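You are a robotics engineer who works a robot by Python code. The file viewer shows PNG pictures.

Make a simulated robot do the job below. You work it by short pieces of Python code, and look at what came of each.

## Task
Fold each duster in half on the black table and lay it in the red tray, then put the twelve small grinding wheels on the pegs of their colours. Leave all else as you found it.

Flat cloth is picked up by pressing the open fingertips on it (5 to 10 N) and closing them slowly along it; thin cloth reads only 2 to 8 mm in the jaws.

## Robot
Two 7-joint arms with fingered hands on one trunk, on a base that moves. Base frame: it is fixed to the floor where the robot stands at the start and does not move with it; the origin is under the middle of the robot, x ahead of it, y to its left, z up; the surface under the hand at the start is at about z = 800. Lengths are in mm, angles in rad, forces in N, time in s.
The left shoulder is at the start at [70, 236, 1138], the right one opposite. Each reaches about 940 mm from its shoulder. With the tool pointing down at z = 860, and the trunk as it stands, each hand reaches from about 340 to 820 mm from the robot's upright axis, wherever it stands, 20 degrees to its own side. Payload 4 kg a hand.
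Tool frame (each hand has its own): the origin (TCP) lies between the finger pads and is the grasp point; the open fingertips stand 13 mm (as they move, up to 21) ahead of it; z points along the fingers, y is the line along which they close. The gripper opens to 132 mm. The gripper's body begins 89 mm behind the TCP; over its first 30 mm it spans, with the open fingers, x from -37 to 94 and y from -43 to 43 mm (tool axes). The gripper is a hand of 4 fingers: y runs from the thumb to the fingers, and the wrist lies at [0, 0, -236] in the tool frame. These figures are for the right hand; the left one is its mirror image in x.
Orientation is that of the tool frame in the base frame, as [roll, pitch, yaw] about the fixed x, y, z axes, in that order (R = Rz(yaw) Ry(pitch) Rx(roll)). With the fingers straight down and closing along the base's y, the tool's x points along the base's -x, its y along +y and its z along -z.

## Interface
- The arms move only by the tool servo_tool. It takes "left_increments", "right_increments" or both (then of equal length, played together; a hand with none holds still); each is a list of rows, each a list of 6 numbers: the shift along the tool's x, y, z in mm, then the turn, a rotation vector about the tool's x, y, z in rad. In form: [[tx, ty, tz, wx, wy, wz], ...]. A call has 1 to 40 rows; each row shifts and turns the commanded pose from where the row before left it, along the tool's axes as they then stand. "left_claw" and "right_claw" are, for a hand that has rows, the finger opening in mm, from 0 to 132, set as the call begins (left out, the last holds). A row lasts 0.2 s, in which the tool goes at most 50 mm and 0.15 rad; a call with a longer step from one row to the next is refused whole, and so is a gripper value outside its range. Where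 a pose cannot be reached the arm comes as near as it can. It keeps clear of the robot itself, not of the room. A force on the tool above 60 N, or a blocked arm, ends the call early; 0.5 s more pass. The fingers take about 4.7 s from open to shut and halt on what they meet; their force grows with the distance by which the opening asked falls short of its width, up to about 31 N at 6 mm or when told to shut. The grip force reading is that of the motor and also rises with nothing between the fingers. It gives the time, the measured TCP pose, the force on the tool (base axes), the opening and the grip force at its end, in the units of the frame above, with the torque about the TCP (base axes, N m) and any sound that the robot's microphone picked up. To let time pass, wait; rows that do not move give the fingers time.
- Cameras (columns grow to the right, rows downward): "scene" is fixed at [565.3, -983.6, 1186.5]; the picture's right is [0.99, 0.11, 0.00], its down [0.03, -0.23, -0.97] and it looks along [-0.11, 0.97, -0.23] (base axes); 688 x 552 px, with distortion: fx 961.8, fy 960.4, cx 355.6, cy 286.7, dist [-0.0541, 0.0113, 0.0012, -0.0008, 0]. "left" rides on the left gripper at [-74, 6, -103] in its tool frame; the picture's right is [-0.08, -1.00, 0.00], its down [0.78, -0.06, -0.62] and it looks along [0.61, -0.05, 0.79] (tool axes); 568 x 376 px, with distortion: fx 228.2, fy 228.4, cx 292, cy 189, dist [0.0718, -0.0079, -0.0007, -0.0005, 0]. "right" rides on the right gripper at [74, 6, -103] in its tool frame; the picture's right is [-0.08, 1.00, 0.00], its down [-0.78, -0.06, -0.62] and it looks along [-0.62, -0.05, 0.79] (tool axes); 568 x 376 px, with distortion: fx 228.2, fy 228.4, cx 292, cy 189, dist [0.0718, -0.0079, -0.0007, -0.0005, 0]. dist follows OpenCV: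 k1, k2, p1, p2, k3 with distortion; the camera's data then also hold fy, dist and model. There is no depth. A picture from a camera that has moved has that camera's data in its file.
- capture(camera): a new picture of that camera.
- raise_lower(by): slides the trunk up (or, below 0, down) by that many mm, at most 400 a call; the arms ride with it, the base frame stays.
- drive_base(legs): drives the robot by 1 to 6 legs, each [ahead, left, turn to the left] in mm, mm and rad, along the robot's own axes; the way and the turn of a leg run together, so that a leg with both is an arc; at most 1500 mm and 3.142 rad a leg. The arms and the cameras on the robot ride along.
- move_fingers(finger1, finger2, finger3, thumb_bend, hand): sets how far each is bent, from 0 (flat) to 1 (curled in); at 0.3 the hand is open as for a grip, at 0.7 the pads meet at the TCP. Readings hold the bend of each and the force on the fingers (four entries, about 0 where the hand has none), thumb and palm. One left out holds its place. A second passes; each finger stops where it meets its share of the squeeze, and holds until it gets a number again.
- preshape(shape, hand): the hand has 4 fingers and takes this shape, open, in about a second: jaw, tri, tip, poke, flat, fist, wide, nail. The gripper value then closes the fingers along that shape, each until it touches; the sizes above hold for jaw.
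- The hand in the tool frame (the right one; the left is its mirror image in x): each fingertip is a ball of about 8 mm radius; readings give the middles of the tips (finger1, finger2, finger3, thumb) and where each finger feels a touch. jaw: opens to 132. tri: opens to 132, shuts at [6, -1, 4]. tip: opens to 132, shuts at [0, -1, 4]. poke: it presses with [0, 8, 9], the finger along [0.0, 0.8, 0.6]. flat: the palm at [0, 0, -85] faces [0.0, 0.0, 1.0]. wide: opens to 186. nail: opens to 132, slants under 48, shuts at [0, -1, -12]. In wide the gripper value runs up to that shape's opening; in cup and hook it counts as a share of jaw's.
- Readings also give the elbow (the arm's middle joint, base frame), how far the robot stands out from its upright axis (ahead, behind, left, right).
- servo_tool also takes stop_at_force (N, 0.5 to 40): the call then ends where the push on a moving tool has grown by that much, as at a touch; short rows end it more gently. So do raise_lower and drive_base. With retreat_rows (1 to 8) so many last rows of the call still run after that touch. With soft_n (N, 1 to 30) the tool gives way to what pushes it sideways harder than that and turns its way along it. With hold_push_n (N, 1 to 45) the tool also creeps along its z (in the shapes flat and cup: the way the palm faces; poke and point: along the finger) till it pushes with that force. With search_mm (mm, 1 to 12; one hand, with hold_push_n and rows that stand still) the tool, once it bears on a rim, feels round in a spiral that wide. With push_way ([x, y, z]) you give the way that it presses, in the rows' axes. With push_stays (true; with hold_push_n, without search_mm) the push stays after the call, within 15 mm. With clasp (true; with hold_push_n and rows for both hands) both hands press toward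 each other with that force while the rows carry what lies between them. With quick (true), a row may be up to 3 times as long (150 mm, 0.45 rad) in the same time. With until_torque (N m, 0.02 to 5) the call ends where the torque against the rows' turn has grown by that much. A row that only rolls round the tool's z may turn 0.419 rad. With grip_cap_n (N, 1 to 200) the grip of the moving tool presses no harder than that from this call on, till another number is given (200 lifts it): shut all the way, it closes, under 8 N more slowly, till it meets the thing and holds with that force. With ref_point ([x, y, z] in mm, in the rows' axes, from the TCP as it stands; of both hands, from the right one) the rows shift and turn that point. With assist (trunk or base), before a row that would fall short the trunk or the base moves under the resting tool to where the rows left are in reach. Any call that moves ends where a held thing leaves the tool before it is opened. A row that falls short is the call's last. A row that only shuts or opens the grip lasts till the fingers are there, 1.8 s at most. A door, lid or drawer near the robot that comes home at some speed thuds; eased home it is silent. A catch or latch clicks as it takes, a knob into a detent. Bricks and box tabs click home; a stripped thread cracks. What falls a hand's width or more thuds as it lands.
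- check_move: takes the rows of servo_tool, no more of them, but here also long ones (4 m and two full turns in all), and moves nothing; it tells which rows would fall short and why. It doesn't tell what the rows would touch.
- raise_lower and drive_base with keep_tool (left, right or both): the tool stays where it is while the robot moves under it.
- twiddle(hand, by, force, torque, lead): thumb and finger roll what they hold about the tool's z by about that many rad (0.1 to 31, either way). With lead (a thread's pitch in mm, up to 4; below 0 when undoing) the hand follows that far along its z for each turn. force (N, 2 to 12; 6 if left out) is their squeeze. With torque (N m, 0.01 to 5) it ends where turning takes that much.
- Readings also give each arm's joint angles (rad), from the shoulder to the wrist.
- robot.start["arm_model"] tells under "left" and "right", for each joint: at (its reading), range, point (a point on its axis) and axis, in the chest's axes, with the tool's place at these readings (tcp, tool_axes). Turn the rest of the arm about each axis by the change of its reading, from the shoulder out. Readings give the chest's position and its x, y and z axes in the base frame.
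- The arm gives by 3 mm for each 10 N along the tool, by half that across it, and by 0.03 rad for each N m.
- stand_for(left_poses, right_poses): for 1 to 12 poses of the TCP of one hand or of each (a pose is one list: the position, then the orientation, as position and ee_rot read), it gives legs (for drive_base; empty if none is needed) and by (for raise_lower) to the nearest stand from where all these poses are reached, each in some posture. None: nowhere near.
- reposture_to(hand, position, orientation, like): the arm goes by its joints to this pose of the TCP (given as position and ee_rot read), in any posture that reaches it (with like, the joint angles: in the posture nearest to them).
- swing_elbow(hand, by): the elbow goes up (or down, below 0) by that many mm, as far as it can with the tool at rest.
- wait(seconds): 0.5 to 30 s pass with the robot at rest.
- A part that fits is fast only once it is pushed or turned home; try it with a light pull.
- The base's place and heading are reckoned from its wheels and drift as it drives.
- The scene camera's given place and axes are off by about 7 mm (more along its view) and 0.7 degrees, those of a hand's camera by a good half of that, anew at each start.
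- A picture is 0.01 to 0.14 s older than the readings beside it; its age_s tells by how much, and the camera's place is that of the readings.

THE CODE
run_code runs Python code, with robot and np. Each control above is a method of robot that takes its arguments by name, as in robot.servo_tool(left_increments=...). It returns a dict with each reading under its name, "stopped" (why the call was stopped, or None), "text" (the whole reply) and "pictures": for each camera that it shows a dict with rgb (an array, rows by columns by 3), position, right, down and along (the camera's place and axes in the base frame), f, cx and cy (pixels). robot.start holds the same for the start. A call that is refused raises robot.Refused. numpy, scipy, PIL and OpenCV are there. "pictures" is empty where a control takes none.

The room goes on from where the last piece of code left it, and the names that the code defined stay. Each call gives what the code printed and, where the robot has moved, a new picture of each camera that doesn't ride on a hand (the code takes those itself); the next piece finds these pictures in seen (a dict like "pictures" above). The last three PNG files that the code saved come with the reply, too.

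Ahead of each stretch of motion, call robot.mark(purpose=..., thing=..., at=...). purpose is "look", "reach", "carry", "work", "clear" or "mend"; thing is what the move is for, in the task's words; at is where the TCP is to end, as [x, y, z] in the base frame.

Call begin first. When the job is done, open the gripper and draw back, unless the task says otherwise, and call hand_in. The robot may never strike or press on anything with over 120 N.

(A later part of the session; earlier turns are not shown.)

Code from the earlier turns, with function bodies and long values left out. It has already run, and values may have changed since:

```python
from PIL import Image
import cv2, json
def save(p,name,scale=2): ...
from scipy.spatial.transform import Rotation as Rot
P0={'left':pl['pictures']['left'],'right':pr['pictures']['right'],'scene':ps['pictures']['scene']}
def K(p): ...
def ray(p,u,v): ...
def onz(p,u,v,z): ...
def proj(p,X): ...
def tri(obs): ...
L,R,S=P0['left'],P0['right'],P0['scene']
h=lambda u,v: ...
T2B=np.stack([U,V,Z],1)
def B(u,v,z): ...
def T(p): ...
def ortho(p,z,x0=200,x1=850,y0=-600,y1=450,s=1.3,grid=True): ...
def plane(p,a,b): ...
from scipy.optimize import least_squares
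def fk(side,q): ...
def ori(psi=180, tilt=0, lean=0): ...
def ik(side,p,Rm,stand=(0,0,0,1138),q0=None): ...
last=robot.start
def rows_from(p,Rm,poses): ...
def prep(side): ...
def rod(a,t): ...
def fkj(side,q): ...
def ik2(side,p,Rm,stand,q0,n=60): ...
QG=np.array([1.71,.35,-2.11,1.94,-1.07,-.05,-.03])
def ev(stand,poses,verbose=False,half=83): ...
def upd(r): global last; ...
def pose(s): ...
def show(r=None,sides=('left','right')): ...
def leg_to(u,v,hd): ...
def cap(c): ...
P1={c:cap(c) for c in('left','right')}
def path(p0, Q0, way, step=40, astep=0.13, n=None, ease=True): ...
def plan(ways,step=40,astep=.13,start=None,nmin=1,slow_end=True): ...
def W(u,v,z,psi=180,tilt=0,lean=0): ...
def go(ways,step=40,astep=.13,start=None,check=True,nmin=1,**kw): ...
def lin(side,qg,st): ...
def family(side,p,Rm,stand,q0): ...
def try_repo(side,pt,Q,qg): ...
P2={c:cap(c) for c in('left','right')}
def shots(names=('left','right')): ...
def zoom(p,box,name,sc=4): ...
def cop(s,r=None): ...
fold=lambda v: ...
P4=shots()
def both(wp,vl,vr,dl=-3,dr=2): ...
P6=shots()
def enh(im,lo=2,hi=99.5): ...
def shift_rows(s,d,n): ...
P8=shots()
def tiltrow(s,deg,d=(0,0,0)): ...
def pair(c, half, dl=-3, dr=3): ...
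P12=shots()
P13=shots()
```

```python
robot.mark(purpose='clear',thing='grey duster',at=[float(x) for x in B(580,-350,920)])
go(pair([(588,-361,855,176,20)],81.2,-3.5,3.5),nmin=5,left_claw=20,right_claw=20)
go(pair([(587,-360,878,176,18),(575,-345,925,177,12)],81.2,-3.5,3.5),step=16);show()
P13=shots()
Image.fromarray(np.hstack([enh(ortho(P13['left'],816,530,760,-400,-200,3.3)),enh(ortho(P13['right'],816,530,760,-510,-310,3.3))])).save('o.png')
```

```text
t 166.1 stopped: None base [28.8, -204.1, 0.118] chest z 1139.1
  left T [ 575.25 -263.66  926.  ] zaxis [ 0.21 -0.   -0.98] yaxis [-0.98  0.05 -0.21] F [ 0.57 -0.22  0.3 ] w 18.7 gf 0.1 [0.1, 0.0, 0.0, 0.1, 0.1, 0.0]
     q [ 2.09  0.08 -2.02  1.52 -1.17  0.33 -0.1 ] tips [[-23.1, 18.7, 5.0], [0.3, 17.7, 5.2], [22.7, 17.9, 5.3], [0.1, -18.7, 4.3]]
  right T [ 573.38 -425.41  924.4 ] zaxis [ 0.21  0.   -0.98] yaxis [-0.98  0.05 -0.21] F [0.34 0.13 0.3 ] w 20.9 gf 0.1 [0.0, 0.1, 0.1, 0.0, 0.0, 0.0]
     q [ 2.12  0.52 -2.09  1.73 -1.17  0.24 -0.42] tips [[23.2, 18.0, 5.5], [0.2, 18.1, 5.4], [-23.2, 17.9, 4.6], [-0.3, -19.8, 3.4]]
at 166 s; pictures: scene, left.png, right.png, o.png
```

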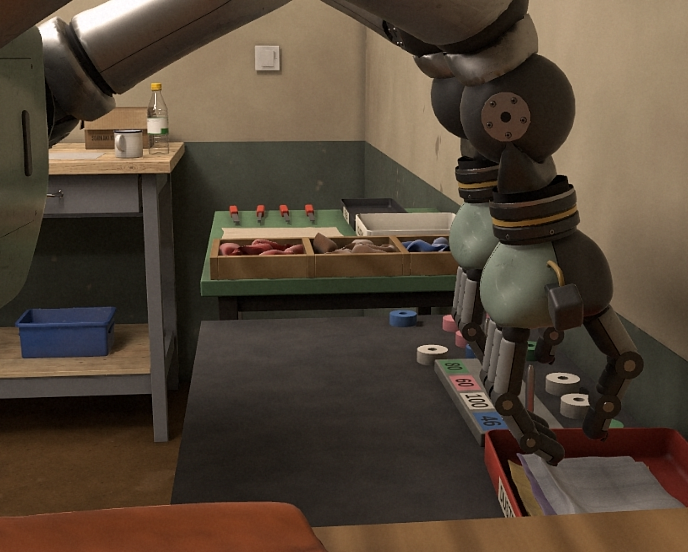

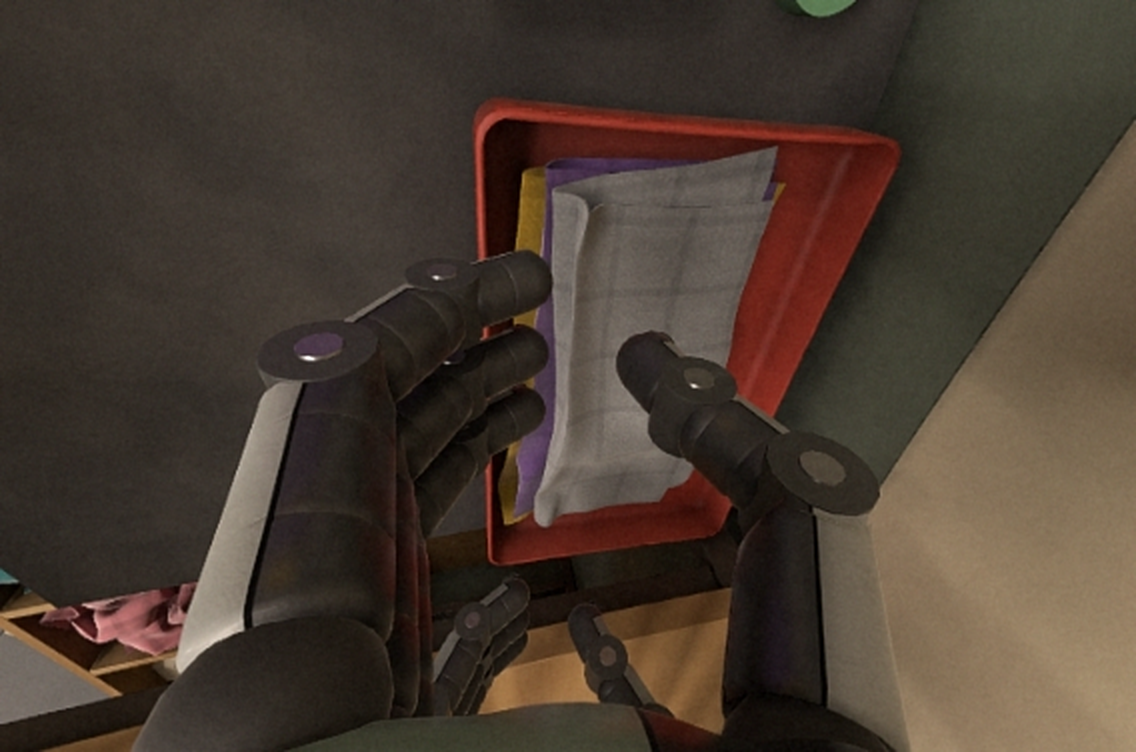

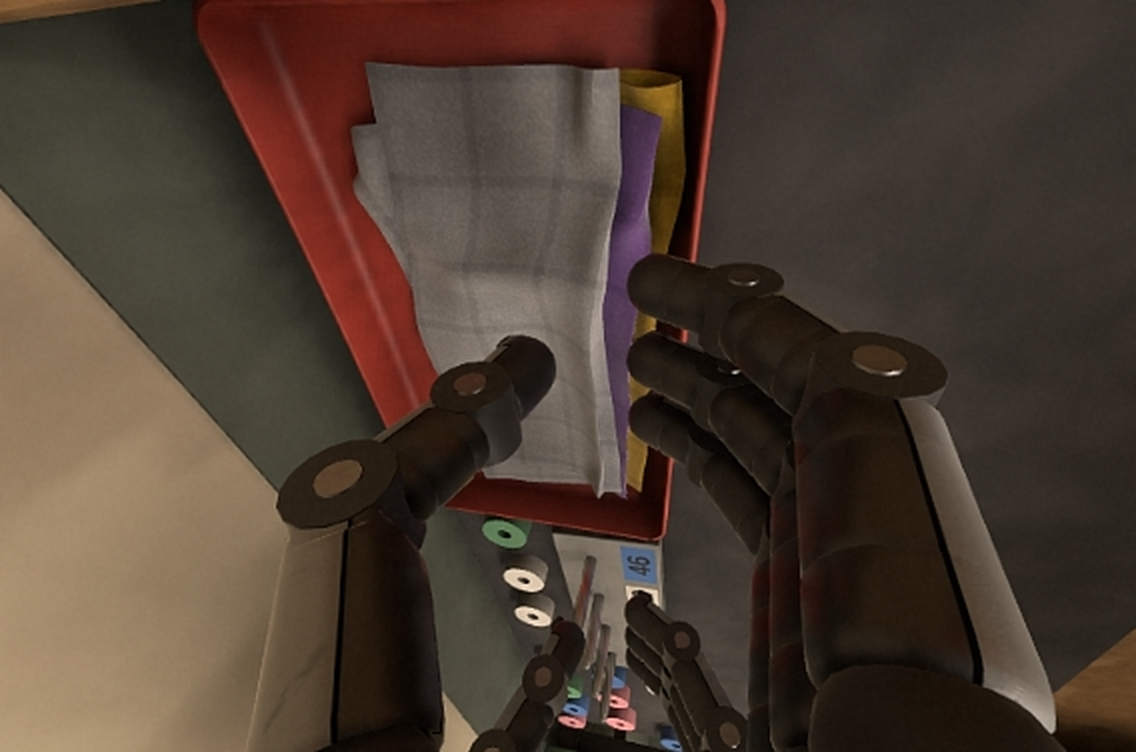

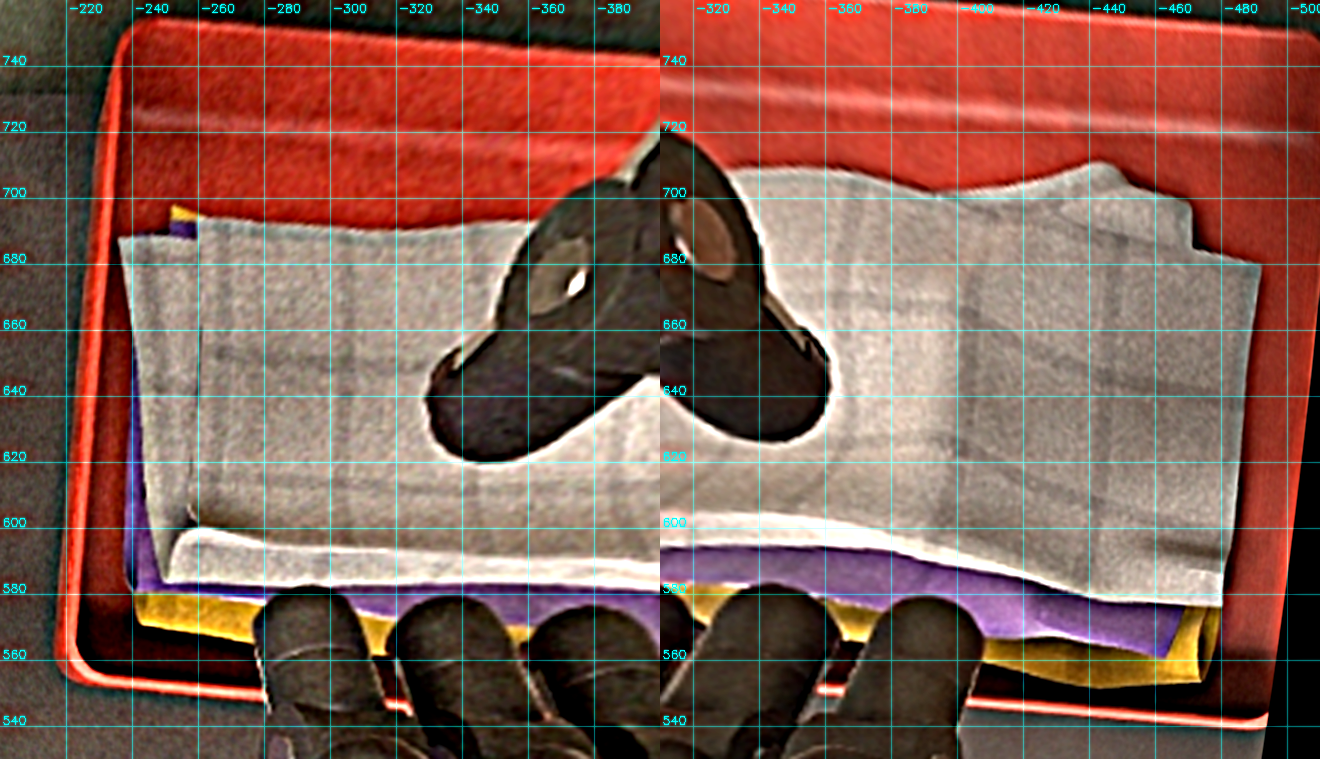

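```python
def edge_pts(p,a,b,w=6,n=25):
    g=cv2.GaussianBlur(p['rgb'].astype('f4').sum(2),(0,0),.8);a=np.array(h(*a));b=np.array(h(*b));d=(b-a)/np.linalg.norm(b-a);nn=np.array([-d[1],d[0]]);out=[]
    for t in np.linspace(.08,.92,n):
        s=np.arange(-w,w+.01,.25);c=a+t*(b-a)+s[:,None]*nn
        v=cv2.remap(g,c[:,0].astype('f4')[None],c[:,1].astype('f4')[None],cv2.INTER_CUBIC)[0]
        out.append(c[np.abs(np.gradient(v)).argmax()])
    return out
def fitline(obs):
    rs=[ray(p,*q) for p,a,b in obs for q in edge_pts(p,a,b)]
    def f(x):
        D=np.array([x[2],1,0]);D/=np.linalg.norm(D);o=np.array([x[0],-300,x[1]]);r=[]
        for oo,d in rs:
            n=np.cross(T(d),D);r.append((T(oo)-o)@n/np.linalg.norm(n))
        return r
    r=least_squares(f,[760,880,0],loss='soft_l1');return r.x,np.std(r.fun)
print('left paint line',fitline([(P4['left'],(1136,388),(890,655)),(P13['left'],(1136,118),(885,478)),(P6['left'],(1136,378),(897,605)),(P8['left'],(1136,180),(866,550))]))
print('right paint line',fitline([(P4['right'],(0,398),(295,630)),(P13['right'],(0,187),(275,487)),(P6['right'],(0,437),(250,640)),(P8['right'],(0,322),(290,587)),(P0['right'],(410,577),(810,518))]))
print('with scene',fitline([(S,(850,362),(1376,722)),(P0['right'],(410,577),(810,518)),(P13['right'],(0,187),(275,487))]))
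for nm,p,px in [('green3 L',P4['left'],(943,232)),('white3 L',P4['left'],(1021,72)),('green3 R',P4['right'],(320,416)),('green3 R0',P0['right'],(530,439)),('white3 R0',P0['right'],(606,423)),('white2 R0',P0['right'],(688,410))]+[(n_,P1['right'],q) for n_,q in [('green2',(536,447)),('green1',(602,442)),('blue2',(669,438)),('pink2',(729,444)),('blue3',(527,396)),('pink3',(599,392)),('pink1',(693,385)),('white1',(507,333)),('blue1',(746,308))]]:
    print(nm,T(onz(p,*h(*px),816)))
print('table far edge',T(onz(P1['right'],*h(765,470),800)),T(onz(P1['right'],*h(600,474),800)),T(onz(P8['left'],*h(850,30),800)),'left edge',T(onz(P1['right'],*h(800,330),800)))
print('green table edge',[T(onz(P1['right'],*h(*q),860)) for q in [(985,20),(900,240),(808,500)]],[T(onz(P1['right'],*h(*q),832)) for q in [(955,0),(870,235),(790,500)]])
```

```text
left paint line (array([751.01, 898.16,  -0.01]), np.float64(0.26487891094982946))
right paint line (array([762.64, 904.81,  -0.01]), np.float64(0.8222813863047707))
with scene (array([751.91, 910.38,  -0.01]), np.float64(1.393763828062778))
green3 L [ 691.2  -170.14  816.  ]
white3 L [690.15 -94.54 816.  ]
green3 R [ 704.81 -154.91  816.  ]
green3 R0 [ 705.26 -160.16  816.  ]
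white3 R0 [705.7  -84.36 816.  ]
white2 R0 [711.11  -8.32 816.  ]
green2 [705.78 129.57 816.  ]
green1 [703.6  194.61 816.  ]
blue2 [702.65 259.3  816.  ]
pink2 [714.85 317.33 816.  ]
blue3 [639.87 130.66 816.  ]
pink3 [639.95 195.14 816.  ]
pink1 [637.96 277.54 816.  ]
white1 [572.81 124.81 816.  ]
blue1 [564.22 312.   816.  ]
table far edge [774.8  365.66 800.  ] [769.89 189.56 800.  ] [ 746.47 -205.64  800.  ] left edge [598.43 364.7  800.  ]
green table edge [array([402.  , 376.47, 860.  ]), array([499.9, 377.5, 860. ]), array([746.35, 380.74, 860.  ])] [array([395.24, 377.42, 832.  ]), array([507.43, 376.29, 832.  ]), array([784.08, 381.83, 832.  ])]
at 166 s; pictures: none, as the robot has not moved
```

```python
def ori2(psi,lean,side):
    # lean about the closing axis, wrist toward the camera's side
    k=1 if side=='right' else -1
    return ori(psi)@Rot.from_rotvec([0,-k*np.radians(lean),0]).as_matrix()
print(T(ori2(90,5,'right')[:,2]),T(ori2(270,5,'left')[:,2]),T(ori2(180,5,'left')[:,2]))
tests={'left':[(564,312,815,200,0),(572,125,815,180,0),(640,130,815,180,0),(703,129,815,270,5),(703,259,815,280,5),(703,259,900,260,5),(713,290,828,270,11),(628,50,915,180,5),(628,-140,915,180,0),(628,-140,830,180,0)],
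'right':[(708,-10,815,90,6),(705,-158,815,105,5),(700,-80,910,110,5),(628,-76,915,180,5),(628,50,915,180,5),(628,50,830,180,5)]}
for stand in [(20,-40,12,1138),(45,-40,12,1138),(45,-15,12,1138),(60,-25,12,1138)]:
    print(stand)
    for s in tests:
        q=QG;o=[]
        for u,v,z,ps,ln in tests[s]:
            q,e,mg,j,el=ik2(s,B(u,v,z),ori2(ps,ln,s),stand,q);o.append('%.2f(j%d,%.1f)'%(mg,j,q[3]) if e<2 else 'X%d'%e)
        print('  ',s,' '.join(o))
pR=np.array([407.64,97.78,945.])
for px in [(712,572),(735,567),(752,630),(732,637)]:
    o,d=ray(P2['left'],*h(*px));o=T(o);d=T(d);print(o+d*(pR[1]+61-8-o[1])/d[1]-pR)
```

```text
[ 0.09 -0.   -1.  ] [ 0.09 -0.   -1.  ] [-0.   -0.09 -1.  ]
(20, -40, 12, 1138)
   left 0.24(j5,1.6) 0.35(j5,1.7) 0.33(j5,1.3) 0.33(j5,1.1) 0.30(j5,1.1) 0.25(j5,1.1) 0.34(j5,1.1) 0.37(j5,1.4) 0.03(j2,0.9) 0.03(j2,0.8)
   right 0.08(j2,0.6) 0.34(j5,1.0) 0.31(j3,0.9) 0.39(j5,1.3) 0.16(j2,1.0) 0.17(j2,0.9)
(45, -40, 12, 1138)
   left 0.23(j5,1.7) 0.35(j5,1.8) 0.34(j5,1.5) 0.34(j5,1.2) 0.31(j5,1.2) 0.26(j5,1.2) 0.34(j5,1.3) 0.38(j5,1.5) 0.10(j2,1.0) 0.11(j2,1.0)
   right 0.19(j2,0.8) 0.36(j5,1.2) 0.34(j5,1.1) 0.40(j5,1.4) 0.22(j2,1.1) 0.23(j2,1.1)
(45, -15, 12, 1138)
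   left 0.24(j5,1.8) 0.36(j5,1.8) 0.34(j5,1.4) 0.35(j5,1.2) 0.31(j5,1.2) 0.27(j5,1.3) 0.34(j5,1.3) 0.39(j5,1.5) 0.01(j2,0.9) 0.02(j2,0.9)
   right 0.27(j2,0.9) 0.35(j5,1.2) 0.34(j5,1.2) 0.39(j5,1.5) 0.30(j2,1.2) 0.31(j2,1.2)
(60, -25, 12, 1138)
   left 0.23(j5,1.8) 0.36(j5,1.8) 0.35(j5,1.5) 0.35(j5,1.3) 0.31(j5,1.3) 0.27(j5,1.3) 0.34(j5,1.4) 0.39(j5,1.6) 0.09(j2,1.1) 0.09(j2,1.0)
   right 0.29(j2,1.0) 0.36(j5,1.3) 0.35(j5,1.2) 0.40(j5,1.5) 0.30(j2,1.3) 0.31(j2,1.2)
[-14.6   53.   104.05]
[ -2.7   53.   104.12]
[ -4.53  53.   131.47]
[-14.6   53.   132.78]
at 166 s; pictures: none, as the robot has not moved
```

```python
robot.mark(purpose='reach',thing='white grinding wheel',at=[float(x) for x in B(706,-10,816)])
r=upd(robot.drive_base(legs=[leg_to(35,-55,12)]));show()
P14=shots()
```

```text
t 168.1 stopped: None base [48.0, -45.8, 0.213] chest z 1139.1
  left T [627.98 -57.42 925.5 ] zaxis [ 0.21  0.02 -0.98] yaxis [-0.98 -0.04 -0.21] F [ 0.52 -0.42  0.1 ] w 18.7 gf 0.2 [0.0, 0.0, 0.0, 0.0, 0.0, 0.1]
     q [ 2.09  0.08 -2.03  1.52 -1.17  0.33 -0.1 ] tips [[-23.1, 18.7, 5.0], [0.3, 17.7, 5.2], [22.7, 17.9, 5.3], [0.1, -18.7, 4.3]]
  right T [ 640.71 -218.79  924.7 ] zaxis [ 0.21  0.02 -0.98] yaxis [-0.98 -0.04 -0.21] F [ 0.41 -0.5   0.8 ] w 20.9 gf 0.1 [0.1, 0.1, 0.0, 0.0, 0.0, 0.1]
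     q [ 2.12  0.52 -2.09  1.72 -1.17  0.24 -0.42] tips [[23.2, 18.0, 5.5], [0.2, 18.1, 5.4], [-23.2, 17.9, 4.6], [-0.3, -19.8, 3.4]]
at 168 s; pictures: scene, left.png, right.png
```

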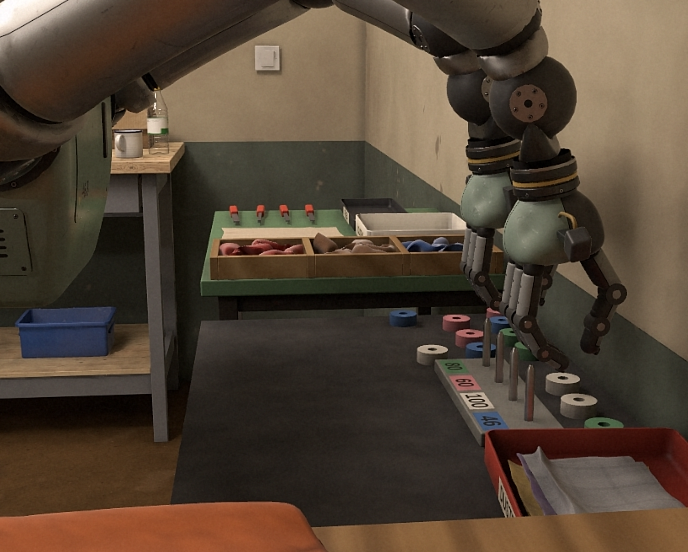

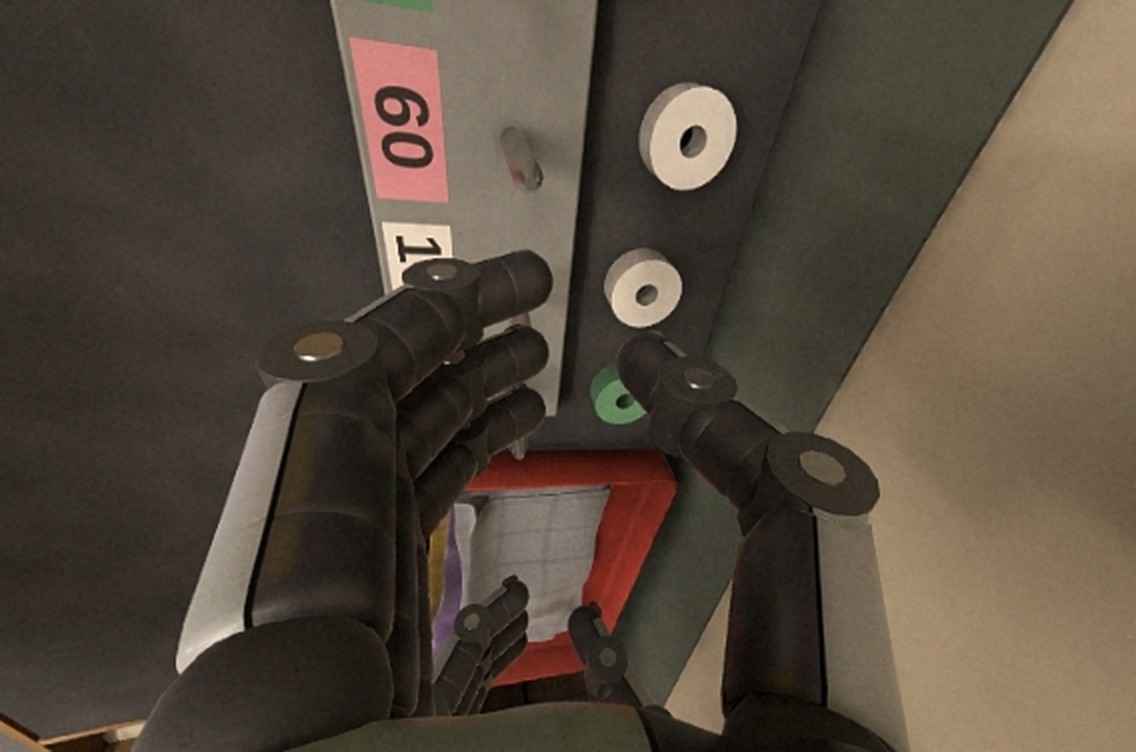

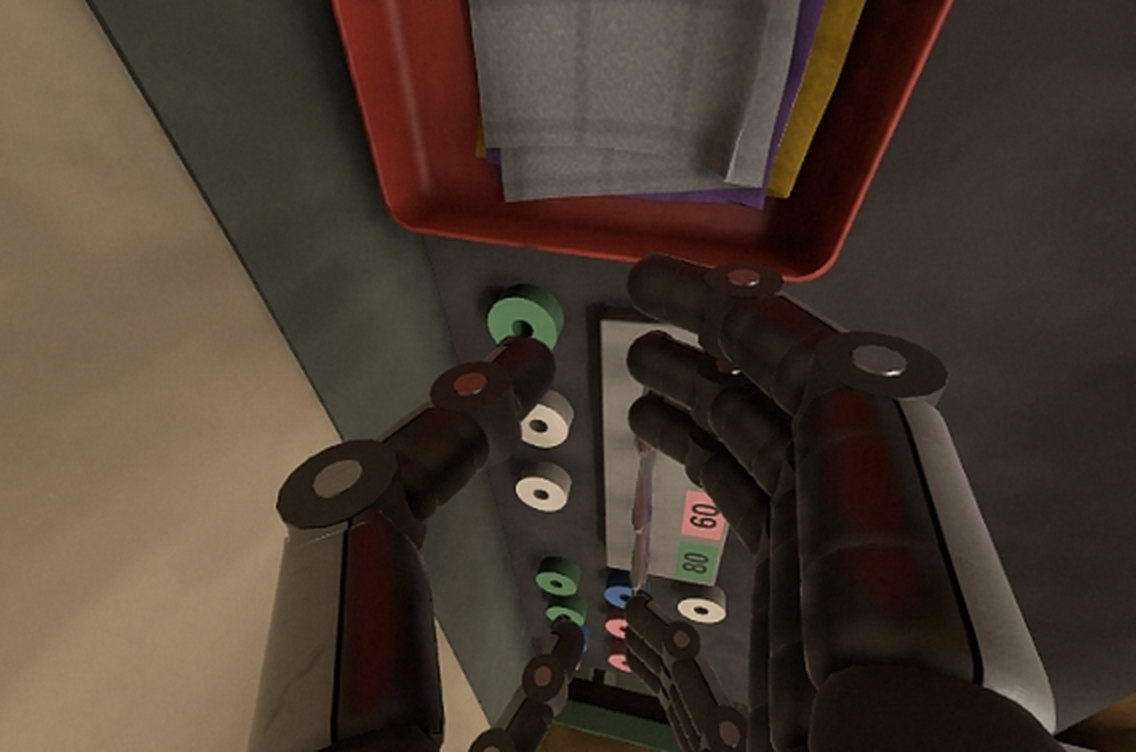

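```python
def W2(side,u,v,z,psi=180,lean=0): return (B(u,v,z),ori2(psi,lean,side))
go({'left':[W(600,110,922,188,5),W2('left',556,296,868,198,0)],'right':[W2('right',668,-110,920,133,5),W2('right',698,-12,900,90,6)]},step=38,left_claw=50,right_claw=50);show()
P15=shots()
```

```text
t 171.8 stopped: None base [47.9, -45.9, 0.213] chest z 1138.5
  left T [555.96 295.87 867.  ] zaxis [ 0. -0. -1.] yaxis [-0.95 -0.3  -0.  ] F [-0.02 -0.1   0.  ] w 48.4 gf 0.2 [0.0, 0.1, 0.1, 0.0, 0.1, 0.1]
     q [ 2.19  0.89 -2.32  1.82 -1.24  0.3  -0.43] tips [[-23.3, 32.6, 4.4], [0.0, 33.2, 5.0], [23.1, 33.0, 5.6], [0.0, -34.1, 3.8]]
  right T [697.47 -11.87 899.4 ] zaxis [ 0.1  -0.   -0.99] yaxis [ 0.  1. -0.] F [ 0.59 -0.12  0.3 ] w 49.7 gf 0.1 [0.1, 0.1, 0.0, 0.0, 0.0, 0.0]
     q [ 1.89 -0.2  -2.08  0.83 -1.3   0.52  1.05] tips [[23.4, 33.2, 4.6], [0.1, 32.9, 5.1], [-22.5, 33.2, 5.6], [-0.6, -34.2, 4.6]]
at 172 s; pictures: scene, left.png, right.png
```

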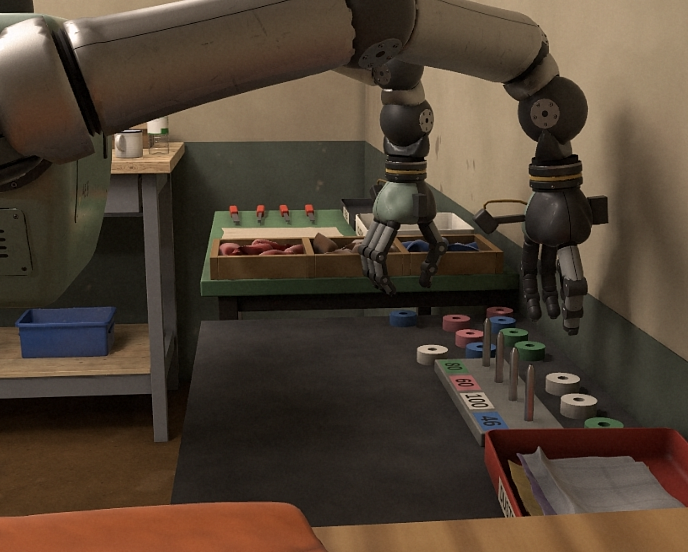

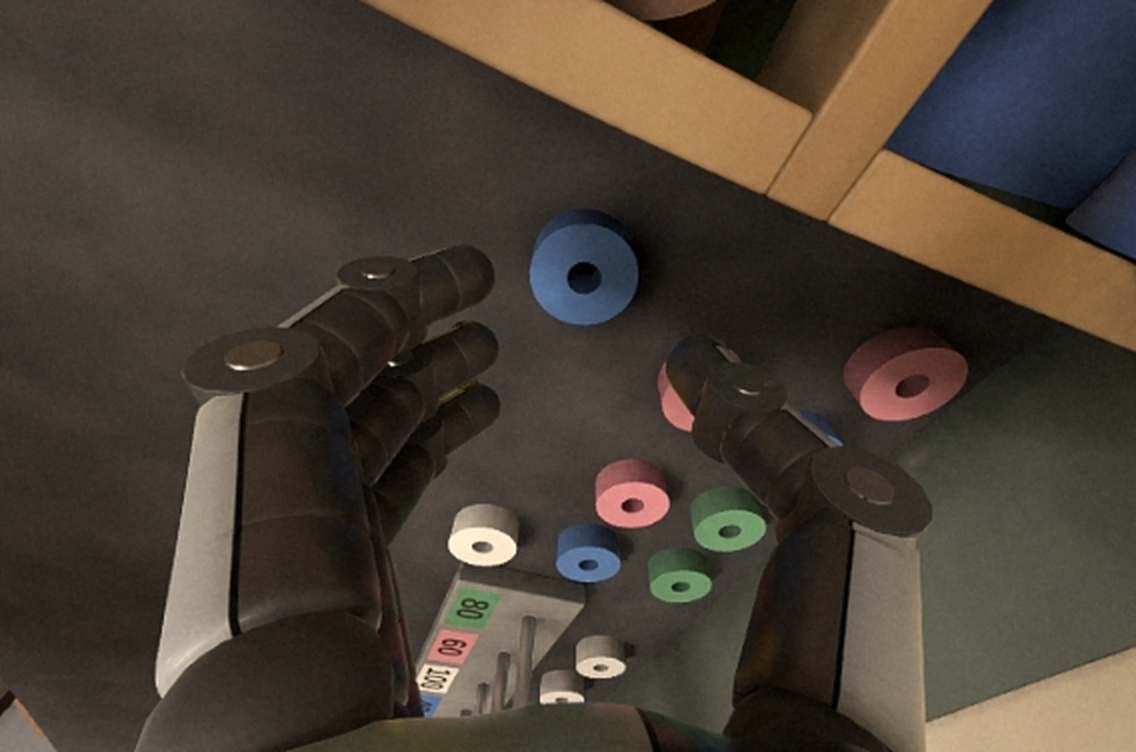

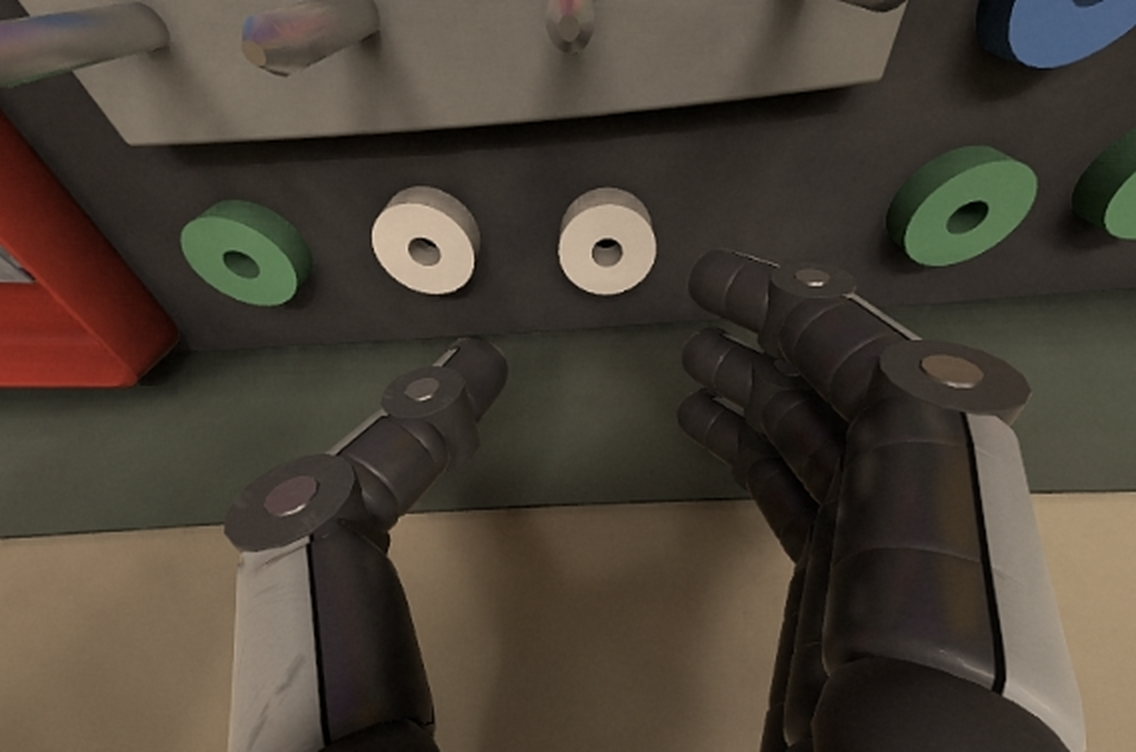

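```python
show()
P=shots(['left','right'])
s=cap('scene'); save(s,'scene.png') if False else None
print(last.keys())
```

```text
t 171.8 stopped: None base [47.9, -45.9, 0.213] chest z 1138.5
  left T [555.96 295.87 867.  ] zaxis [ 0. -0. -1.] yaxis [-0.95 -0.3  -0.  ] F [-0.02 -0.1   0.  ] w 48.4 gf 0.2 [0.0, 0.1, 0.1, 0.0, 0.1, 0.1]
     q [ 2.19  0.89 -2.32  1.82 -1.24  0.3  -0.43] tips [[-23.3, 32.6, 4.4], [0.0, 33.2, 5.0], [23.1, 33.0, 5.6], [0.0, -34.1, 3.8]]
  right T [697.47 -11.87 899.4 ] zaxis [ 0.1  -0.   -0.99] yaxis [ 0.  1. -0.] F [ 0.59 -0.12  0.3 ] w 49.7 gf 0.1 [0.1, 0.1, 0.0, 0.0, 0.0, 0.0]
     q [ 1.89 -0.2  -2.08  0.83 -1.3   0.52  1.05] tips [[23.4, 33.2, 4.6], [0.1, 32.9, 5.1], [-22.5, 33.2, 5.6], [-0.6, -34.2, 4.6]]
dict_keys(['stopped', 'text', 'time_s', 'left_position', 'left_ee_rot', 'left_force', 'left_torque', 'left_grip_width', 'left_finger_force', 'left_shape', 'left_bend', 'left_finger forces', 'left_fingertips', 'left_joint angles', 'left_elbow', 'right_position', 'right_ee_rot', 'right_force', 'right_torque', 'right_grip_width', 'right_finger_force', 'right_shape', 'right_bend', 'right_finger forces', 'right_fingertips', 'right_joint angles', 'right_elbow', "left joints allow a turn about the tool's z of", "right joints allow a turn about the tool's z of", 'trunk travel left (down, up)', 'robot x, y, heading', 'stands out', 'chest position', 'chest axes', 'pictures'])
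at 172 s; pictures: left.png, right.png
```

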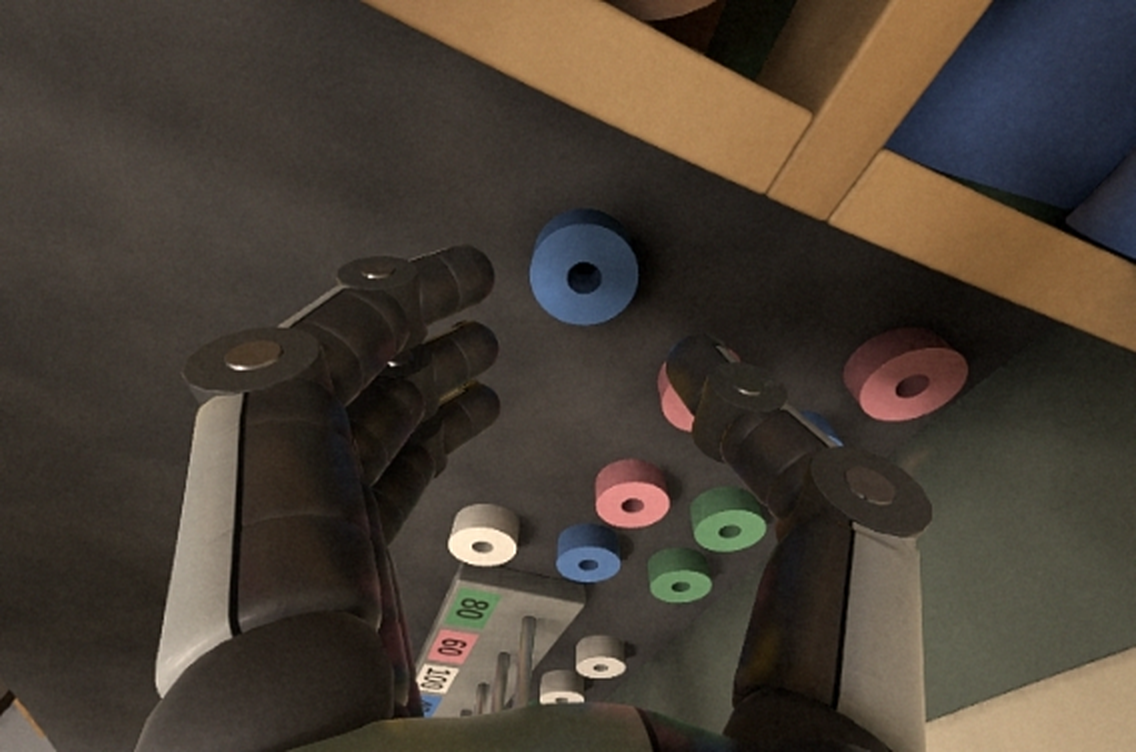

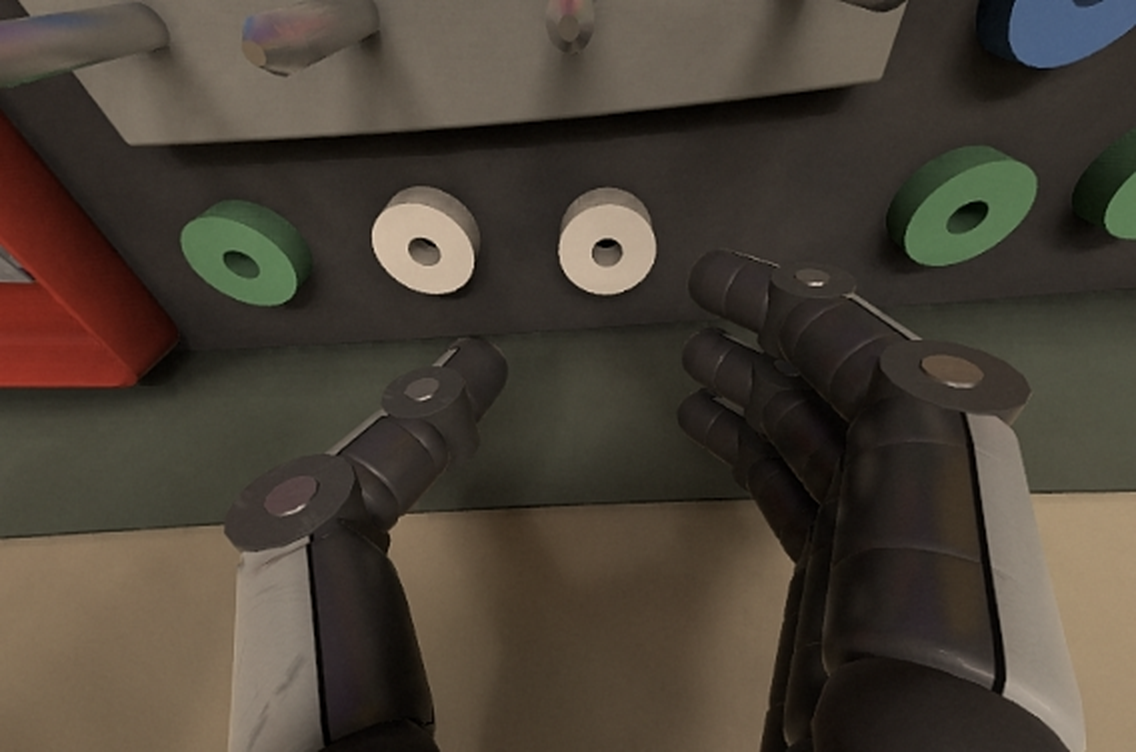

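```python
from scipy.ndimage import map_coordinates
def circ(C,R,n,ang):
    n=np.array(n,float);n/=np.linalg.norm(n);a=np.cross(n,[0,1.,0]);a/=np.linalg.norm(a);b=np.cross(n,a)
    return C+R*(np.cos(ang)[:,None]*a+np.sin(ang)[:,None]*b)
def redges(p,C,R,n=(0,0,1),w=3,sign=0,N=90,arc=None,thr=.25):
    # image edge points near the projected circle (base frame centre C)
    img=cv2.GaussianBlur(p['rgb'].astype('f4'),(0,0),.6)
    ang=np.linspace(0,2*np.pi,N,endpoint=False)
    q=proj(p,circ(C,R,n,ang));q2=proj(p,circ(C,R,n,ang+.01));t=q2-q;t/=np.linalg.norm(t,axis=1)[:,None]
    nn=np.c_[t[:,1],-t[:,0]];c0=proj(p,C)[0];nn*=np.sign(((q-c0)*nn).sum(1))[:,None]
    s=np.arange(-w,w+.01,.2);out=[];st=[]
    for i in range(N):
        c=q[i]+s[:,None]*nn[i]
        if c[:,0].min()<1 or c[:,1].min()<1 or c[:,0].max()>img.shape[1]-2 or c[:,1].max()>img.shape[0]-2: continue
        v=np.stack([map_coordinates(img[...,k],[c[:,1],c[:,0]],order=3,prefilter=False) for k in range(3)],1)
        g=np.gradient(v,axis=0)
        gg=np.linalg.norm(g,axis=1) if sign==0 else sign*g.sum(1)
        j=gg.argmax()
        if j in(0,len(s)-1): continue
        out.append(c[j]);st.append(gg[j])
    out=np.array(out);st=np.array(st)
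    return out[st>thr*np.percentile(st,80)]
def planepts(p,E,C,n):
    n=np.array(n,float);o=np.array(p['position'],float);D=np.array([ray(p,*e)[1] for e in E])
    return o+D*(((C-o)@n)/(D@n))[:,None]
def fitring(p,px,z,R=20.2,w=(6,3,2),sign=-1,n=(0,0,1)):
    # fit centre and radius in plane of height z
    C=onz(p,*h(*px),z)
    for ww in w:
        E=redges(p,C,R,n,ww,sign);X=planepts(p,E,C,n)
        f=least_squares(lambda a:np.hypot(X[:,0]-a[0],X[:,1]-a[1])-a[2],[C[0],C[1],R],loss='cauchy',f_scale=.25)
        C=np.array([f.x[0],f.x[1],z]);R=f.x[2]
    return T(C),R,np.median(np.abs(f.fun)),len(E)
for nm,s,px in [('blue1','left',(584,277)),('white1','left',(482,547)),('pink3','left',(632,505)),('green1','left',(729,531)),('pink2','left',(911,385)),
                ('white2','right',(607,252)),('white3','right',(424,251)),('green3','right',(241,264)),('green2','right',(967,216))]:
    z=816 if s=='left' else 820
    a=fitring(P[s],px,z);b=fitring(P[s],px,z,R=6.3,w=(2.5,2),sign=1)
    print(nm,a,b,'cam',T(P[s]['position']))
```

```text
blue1 (array([555.73, 295.93, 816.  ]), np.float64(19.821157471532697), np.float64(0.008941926860797977), 90) (array([555.83, 295.87, 816.  ]), np.float64(6.265438762284151), np.float64(0.013187678329141583), 90) cam [527.38 365.33 970.4 ]
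white1 (array([565.18, 111.26, 816.  ]), np.float64(20.141129818858296), np.float64(0.009119085090375734), 89) (array([565.08, 111.42, 816.  ]), np.float64(5.970695735780906), np.float64(0.029602480699647327), 90) cam [527.38 365.33 970.4 ]
pink3 (array([631.26, 180.27, 816.  ]), np.float64(20.083727710105222), np.float64(0.009766012742844055), 89) (array([631.26, 180.45, 816.  ]), np.float64(6.140948993083458), np.float64(0.0294401711960659), 90) cam [527.38 365.33 970.4 ]
green1 (array([693.09, 180.12, 816.  ]), np.float64(20.10472215733515), np.float64(0.041198360001489576), 90) (array([693.18, 180.12, 816.  ]), np.float64(6.214208627712986), np.float64(0.004399191523528856), 90) cam [527.38 365.33 970.4 ]
pink2 (array([703.93, 300.63, 816.  ]), np.float64(19.930600494853856), np.float64(0.026452004583177313), 90) (array([703.94, 300.76, 816.  ]), np.float64(6.323917722848177), np.float64(0.02736516905876396), 90) cam [527.38 365.33 970.4 ]
white2 (array([708.81,  -2.61, 820.  ]), np.float64(20.204879955752613), np.float64(0.02369660857300815), 90) (array([708.82,  -2.67, 820.  ]), np.float64(6.392380030307484), np.float64(0.00928482642968742), 90) cam [612.96  -5.46 993.8 ]
white3 (array([702.59, -77.74, 820.  ]), np.float64(20.03573580221879), np.float64(0.02707458469998336), 90) (array([702.57, -77.71, 820.  ]), np.float64(6.332841711611531), np.float64(0.014897255495138761), 90) cam [612.96  -5.46 993.8 ]
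green3 (array([ 703.43, -153.07,  820.  ]), np.float64(19.838054985262495), np.float64(0.13532343629769983), 90) (array([ 703.47, -153.04,  820.  ]), np.float64(6.284537470544066), np.float64(0.013051070568530054), 90) cam [612.96  -5.46 993.8 ]
green2 (array([707.98, 135.38, 820.  ]), np.float64(20.45731762474698), np.float64(0.082759875883891), 89) (array([708.04, 135.31, 820.  ]), np.float64(6.489949439090256), np.float64(0.022401107681385035), 90) cam [612.96  -5.46 993.8 ]
at 172 s; pictures: none, as the robot has not moved
```

```python
def redges(p,C,R,n=(0,0,1),w=3,sign=0,N=90,thr=.25,mask=None):
    img=cv2.GaussianBlur(p['rgb'].astype('f4'),(0,0),.6)
    ang=np.linspace(0,2*np.pi,N,endpoint=False)
    q=proj(p,circ(C,R,n,ang));q2=proj(p,circ(C,R,n,ang+.01));t=q2-q;t/=np.linalg.norm(t,axis=1)[:,None]
    nn=np.c_[t[:,1],-t[:,0]];c0=proj(p,C)[0];nn*=np.sign(((q-c0)*nn).sum(1))[:,None]
    s=np.arange(-w,w+.01,.25);out=[];st=[]
    for i in range(N):
        c=q[i]+s[:,None]*nn[i]
        if c[:,0].min()<1 or c[:,1].min()<1 or c[:,0].max()>img.shape[1]-2 or c[:,1].max()>img.shape[0]-2: continue
        v=np.stack([map_coordinates(img[...,k],[c[:,1],c[:,0]],order=3,prefilter=False) for k in range(3)],1)
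        g=np.gradient(v,axis=0)
        gg=np.linalg.norm(g,axis=1) if sign==0 else sign*g.sum(1)
        j=gg.argmax()
        if j in(0,len(s)-1): continue
        d=.5*(gg[j-1]-gg[j+1])/(gg[j-1]-2*gg[j]+gg[j+1]-1e-9)
        out.append(c[j]+d*.25*nn[i]);st.append(gg[j])
    out=np.array(out);st=np.array(st)
    return out[st>thr*np.percentile(st,80)]
def wheel(p,X,R=20.,w=(7,4,2.5,2)):
    # X: guess of top-face centre (table frame). returns centre in table frame for known radius
    C=B(*X);o=np.array(p['position'],float)
    for ww in w:
        E=redges(p,C,R,(0,0,1),ww,-1);Y=planepts(p,E,C,(0,0,1))
        f=least_squares(lambda a:np.hypot(Y[:,0]-a[0],Y[:,1]-a[1])-a[2],[C[0],C[1],R],loss='cauchy',f_scale=.25)
        C=o+(np.array([f.x[0],f.x[1],C[2]])-o)*R/f.x[2]
    return T(C),round(float(np.median(np.abs(f.fun))),2),len(E)
for nm,s,px in [('blue1','left',(584,277)),('white1','left',(482,547)),('blue3','left',(588,564)),('pink3','left',(632,505)),('green1','left',(729,531)),('green2','left',(680,586)),('pink2','left',(911,385)),('white2','left',(600,667)),
                ('white2','right',(607,252)),('white3','right',(424,251)),('green3','right',(241,264)),('green2','right',(967,216))]:
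    z=815 if s=='left' else 821
    print(nm,s,wheel(P[s],T(onz(P[s],*h(*px),z)),w=(3,2,2)))
p=P['right']
for a,b in [((200,349),(430,339)),((520,334),(680,322)),((900,306),(1130,290))]:
    E=edge_pts(p,a,b,w=4,n=6);print([T(onz(p,*e,805.8))[:2].round(1).tolist() for e in E])
print('board back top edge',[T(onz(p,*h(*e),821)).round(1) for e in [(130,144),(500,125),(882,78)]])
print('peg tops',[T(onz(p,*h(*e),z)).round(1) for e in [(568,27),(255,54)] for z in (880,886)])
print('peg bases',[T(onz(p,*h(*e),821)).round(1) for e in [(362,17),(150,25)]])
zoom(p,(0,0,320,90),'z.png',4)
Image.fromarray(ortho(p,821.5,600,790,-260,200,2.5)).save('o.png')
```

```text
blue1 left (array([555.98, 295.33, 814.68]), 0.04, 90)
white1 left (array([564.95, 113.02, 817.1 ]), 0.11, 89)
blue3 left (array([631.07, 117.1 , 816.58]), 0.1, 90)
pink3 left (array([630.87, 180.96, 816.58]), 0.05, 89)
green1 left (array([692.29, 181.01, 816.75]), 0.11, 90)
green2 left (array([697.11, 115.64, 816.46]), 0.18, 90)
pink2 left (array([704.48, 300.43, 815.54]), 0.06, 90)
white2 left (array([696.95, -16.92, 818.04]), 0.16, 90)
white2 right (array([707.85,  -2.63, 821.73]), 0.05, 90)
white3 right (array([702.45, -77.62, 820.25]), 0.06, 89)
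green3 right (array([ 704.19, -154.32,  818.52]), 0.1, 90)
green2 right (array([705.83, 132.18, 823.94]), 0.09, 89)
[[755.4, -204.2], [762.0, -188.4], [758.1, -166.5], [762.5, -148.5], [756.4, -125.9], [761.4, -107.4]]
[[758.5, -42.9], [762.6, -29.0], [757.3, -14.8], [757.5, -0.9], [757.4, 12.9], [758.0, 26.6]]
[[757.9, 145.9], [758.4, 162.9], [762.5, 181.6], [764.5, 199.1], [758.2, 210.9], [764.6, 230.6]]
board back top edge [array([ 658. , -160.1,  821. ]), array([658.8, -36.5, 821. ]), array([657.4,  85.8, 821. ])]
peg tops [array([627.7,  -9. , 880. ]), array([627. ,  -8.8, 886. ]), array([628.2, -71.2, 880. ]), array([627.4, -67.7, 886. ])]
peg bases [array([629.4, -70. , 821. ]), array([ 628.6, -130.3,  821. ])]
at 172 s; pictures: z.png, o.png
```

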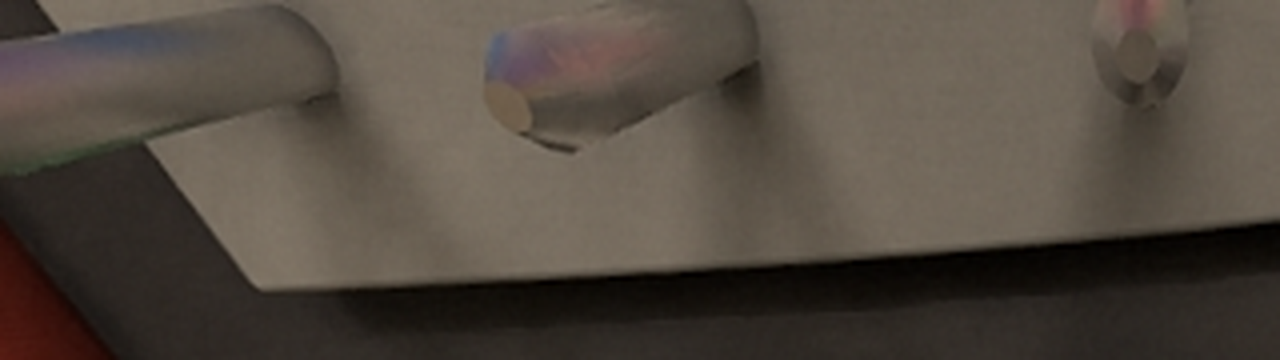

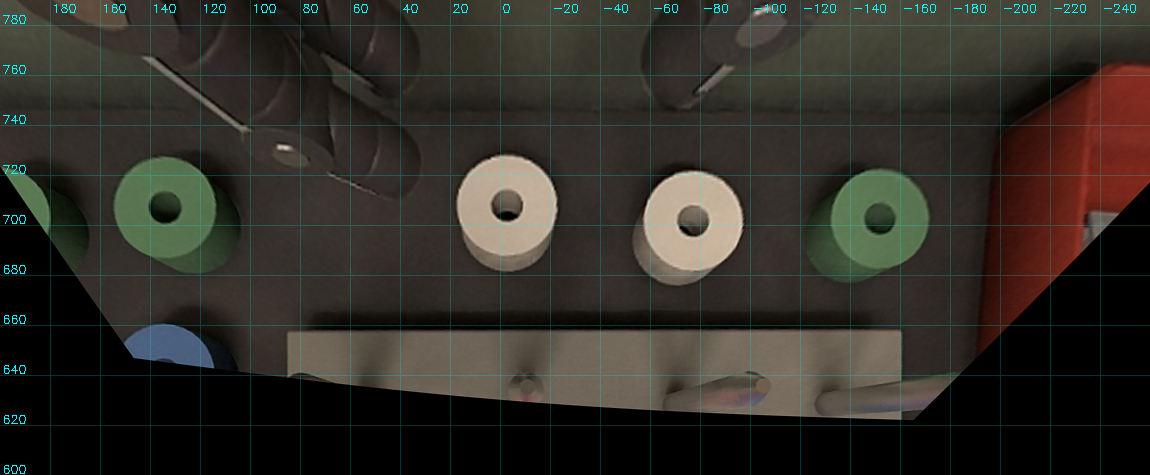

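```python
def joint(p,Xs,R=20.):
    o=np.array(p['position'],float);Cs=[B(*X) for X in Xs]
    Es=[redges(p,C,R,(0,0,1),2,-1) for C in Cs];Ds=[np.array([ray(p,*e)[1] for e in E]) for E in Es]
    def res(a):
        Rm=Rot.from_rotvec(T2B@np.r_[a[:2],0]).as_matrix();out=[]
        for i,D in enumerate(Ds):
            d=D@Rm.T;Y=o+d*((a[2]-o[2])/d[:,2])[:,None]
            out.append(np.hypot(Y[:,0]-a[4+2*i],Y[:,1]-a[5+2*i])-R)
        return np.concatenate(out)
    f=least_squares(res,np.r_[0,0,np.mean([C[2] for C in Cs]),0,np.ravel([C[:2] for C in Cs])],loss='cauchy',f_scale=.15)
    a=f.x
    return a[:2],[T(np.r_[a[4+2*i:6+2*i],a[2]]) for i in range(len(Cs))],np.median(np.abs(f.fun))
def rotcam(p,w):
    Rm=Rot.from_rotvec(T2B@np.r_[w[:2],0]).as_matrix();q=dict(p)
    for k in('right','down','along'): q[k]=Rm@np.array(p[k])
    return q
wr,Xr,e=joint(P['right'],[(707.85,-2.63,821.73),(702.45,-77.62,820.25),(704.19,-154.32,818.52),(705.83,132.18,823.94)]);print(np.degrees(wr),Xr,e)
wl,Xl,e=joint(P['left'],[(555.98,295.33,814.68),(564.95,113.02,817.1),(631.07,117.1,816.58),(630.87,180.96,816.58),(692.29,181.01,816.75),(697.11,115.64,816.46),(704.48,300.43,815.54)]);print(np.degrees(wl),Xl,e)
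pr=rotcam(P['right'],wr);zt=Xr[0][2]-16
for a,b in [((520,334),(680,322)),((900,306),(1130,290))]:
    E=edge_pts(pr,a,b,w=4,n=6);print([T(onz(pr,*e,zt))[:2].round(1).tolist() for e in E])
print('peg tops',[T(onz(pr,*h(*e),z)).round(1) for e in [(568,27),(255,54)] for z in (zt+75,zt+80)])
print('peg bases',[T(onz(pr,*h(*e),zt+15)).round(1) for e in [(362,17),(150,25)]])
print('tool axes of rot',(pose('right')[1].T@T2B@np.r_[wr,0]*57.3),(pose('left')[1].T@T2B@np.r_[wl,0]*57.3))
```

```text
[-0.7   0.33] [array([707.09,  -4.75, 820.72]), array([701.39, -79.72, 820.72]), array([ 702.7 , -155.69,  820.72]), array([705.39, 130.89, 820.72])] 0.04838529357611421
[0.33 0.15] [array([555.56, 296.31, 814.32]), array([564.85, 111.95, 814.32]), array([631.05, 117.15, 814.32]), array([631.12, 180.78, 814.32]), array([692.92, 180.84, 814.32]), array([696.98, 116.17, 814.32]), array([704.52, 301.18, 814.32])] 0.08271306341925211
[[758.0, -45.3], [762.0, -31.4], [756.5, -17.1], [756.6, -3.2], [756.4, 10.6], [756.8, 24.3]]
[[755.6, 142.3], [756.0, 159.1], [759.9, 177.4], [761.7, 194.4], [755.4, 205.9], [761.4, 225.0]]
peg tops [array([627.1, -10.4, 879.7]), array([626.5, -10.2, 884.7]), array([627.7, -73.2, 879.7]), array([627.1, -70.2, 884.7])]
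peg bases [array([628.6, -72.9, 819.7]), array([ 627.9, -134.4,  819.7])]
tool axes of rot [ 0.69  0.33 -0.07] [-0.04 -0.36  0.  ]
at 172 s; pictures: none, as the robot has not moved
```

```python
def totool(s,X):
    p,Q=pose(s);return Q.T@(B(*X)-p)
robot.mark(purpose='reach',thing='white grinding wheel',at=B(704,-4.3,822).tolist())
r=go({'right':[W2('right',703,-4.3,846,90,7)]},step=22)
show(sides=('right',))
P=shots(['right']);p=P['right']
Xs=[wheel(p,X)[0] for X in [(707.5,-3.5,821),(702,-78.5,820.5)]];print(Xs,totool('right',Xs[0]))
print(joint(p,Xs))
```

```text
t 173.0 stopped: None base [47.9, -45.9, 0.213] chest z 1138.5
  right T [703.29  -4.21 845.9 ] zaxis [ 0.12 -0.   -0.99] yaxis [-0.  1. -0.] F [ 0.04 -0.31  1.  ] w 49.7 gf 0.1 [0.0, 0.0, 0.1, 0.0, 0.0, 0.0]
     q [ 1.79 -0.22 -2.1   0.79 -1.23  0.45  1.06] tips [[23.4, 33.2, 4.6], [0.1, 32.9, 5.1], [-22.5, 33.2, 5.6], [-0.6, -34.2, 4.6]]
[array([707.92,  -3.08, 821.29]), array([702.62, -78.21, 819.78])] [-1.67  1.21 24.98]
(array([-0.01,  0.01]), [array([707.39,  -4.57, 820.57]), array([701.66, -79.5 , 820.57])], np.float64(0.043958567255405256))
at 173 s; pictures: scene, right.png
```

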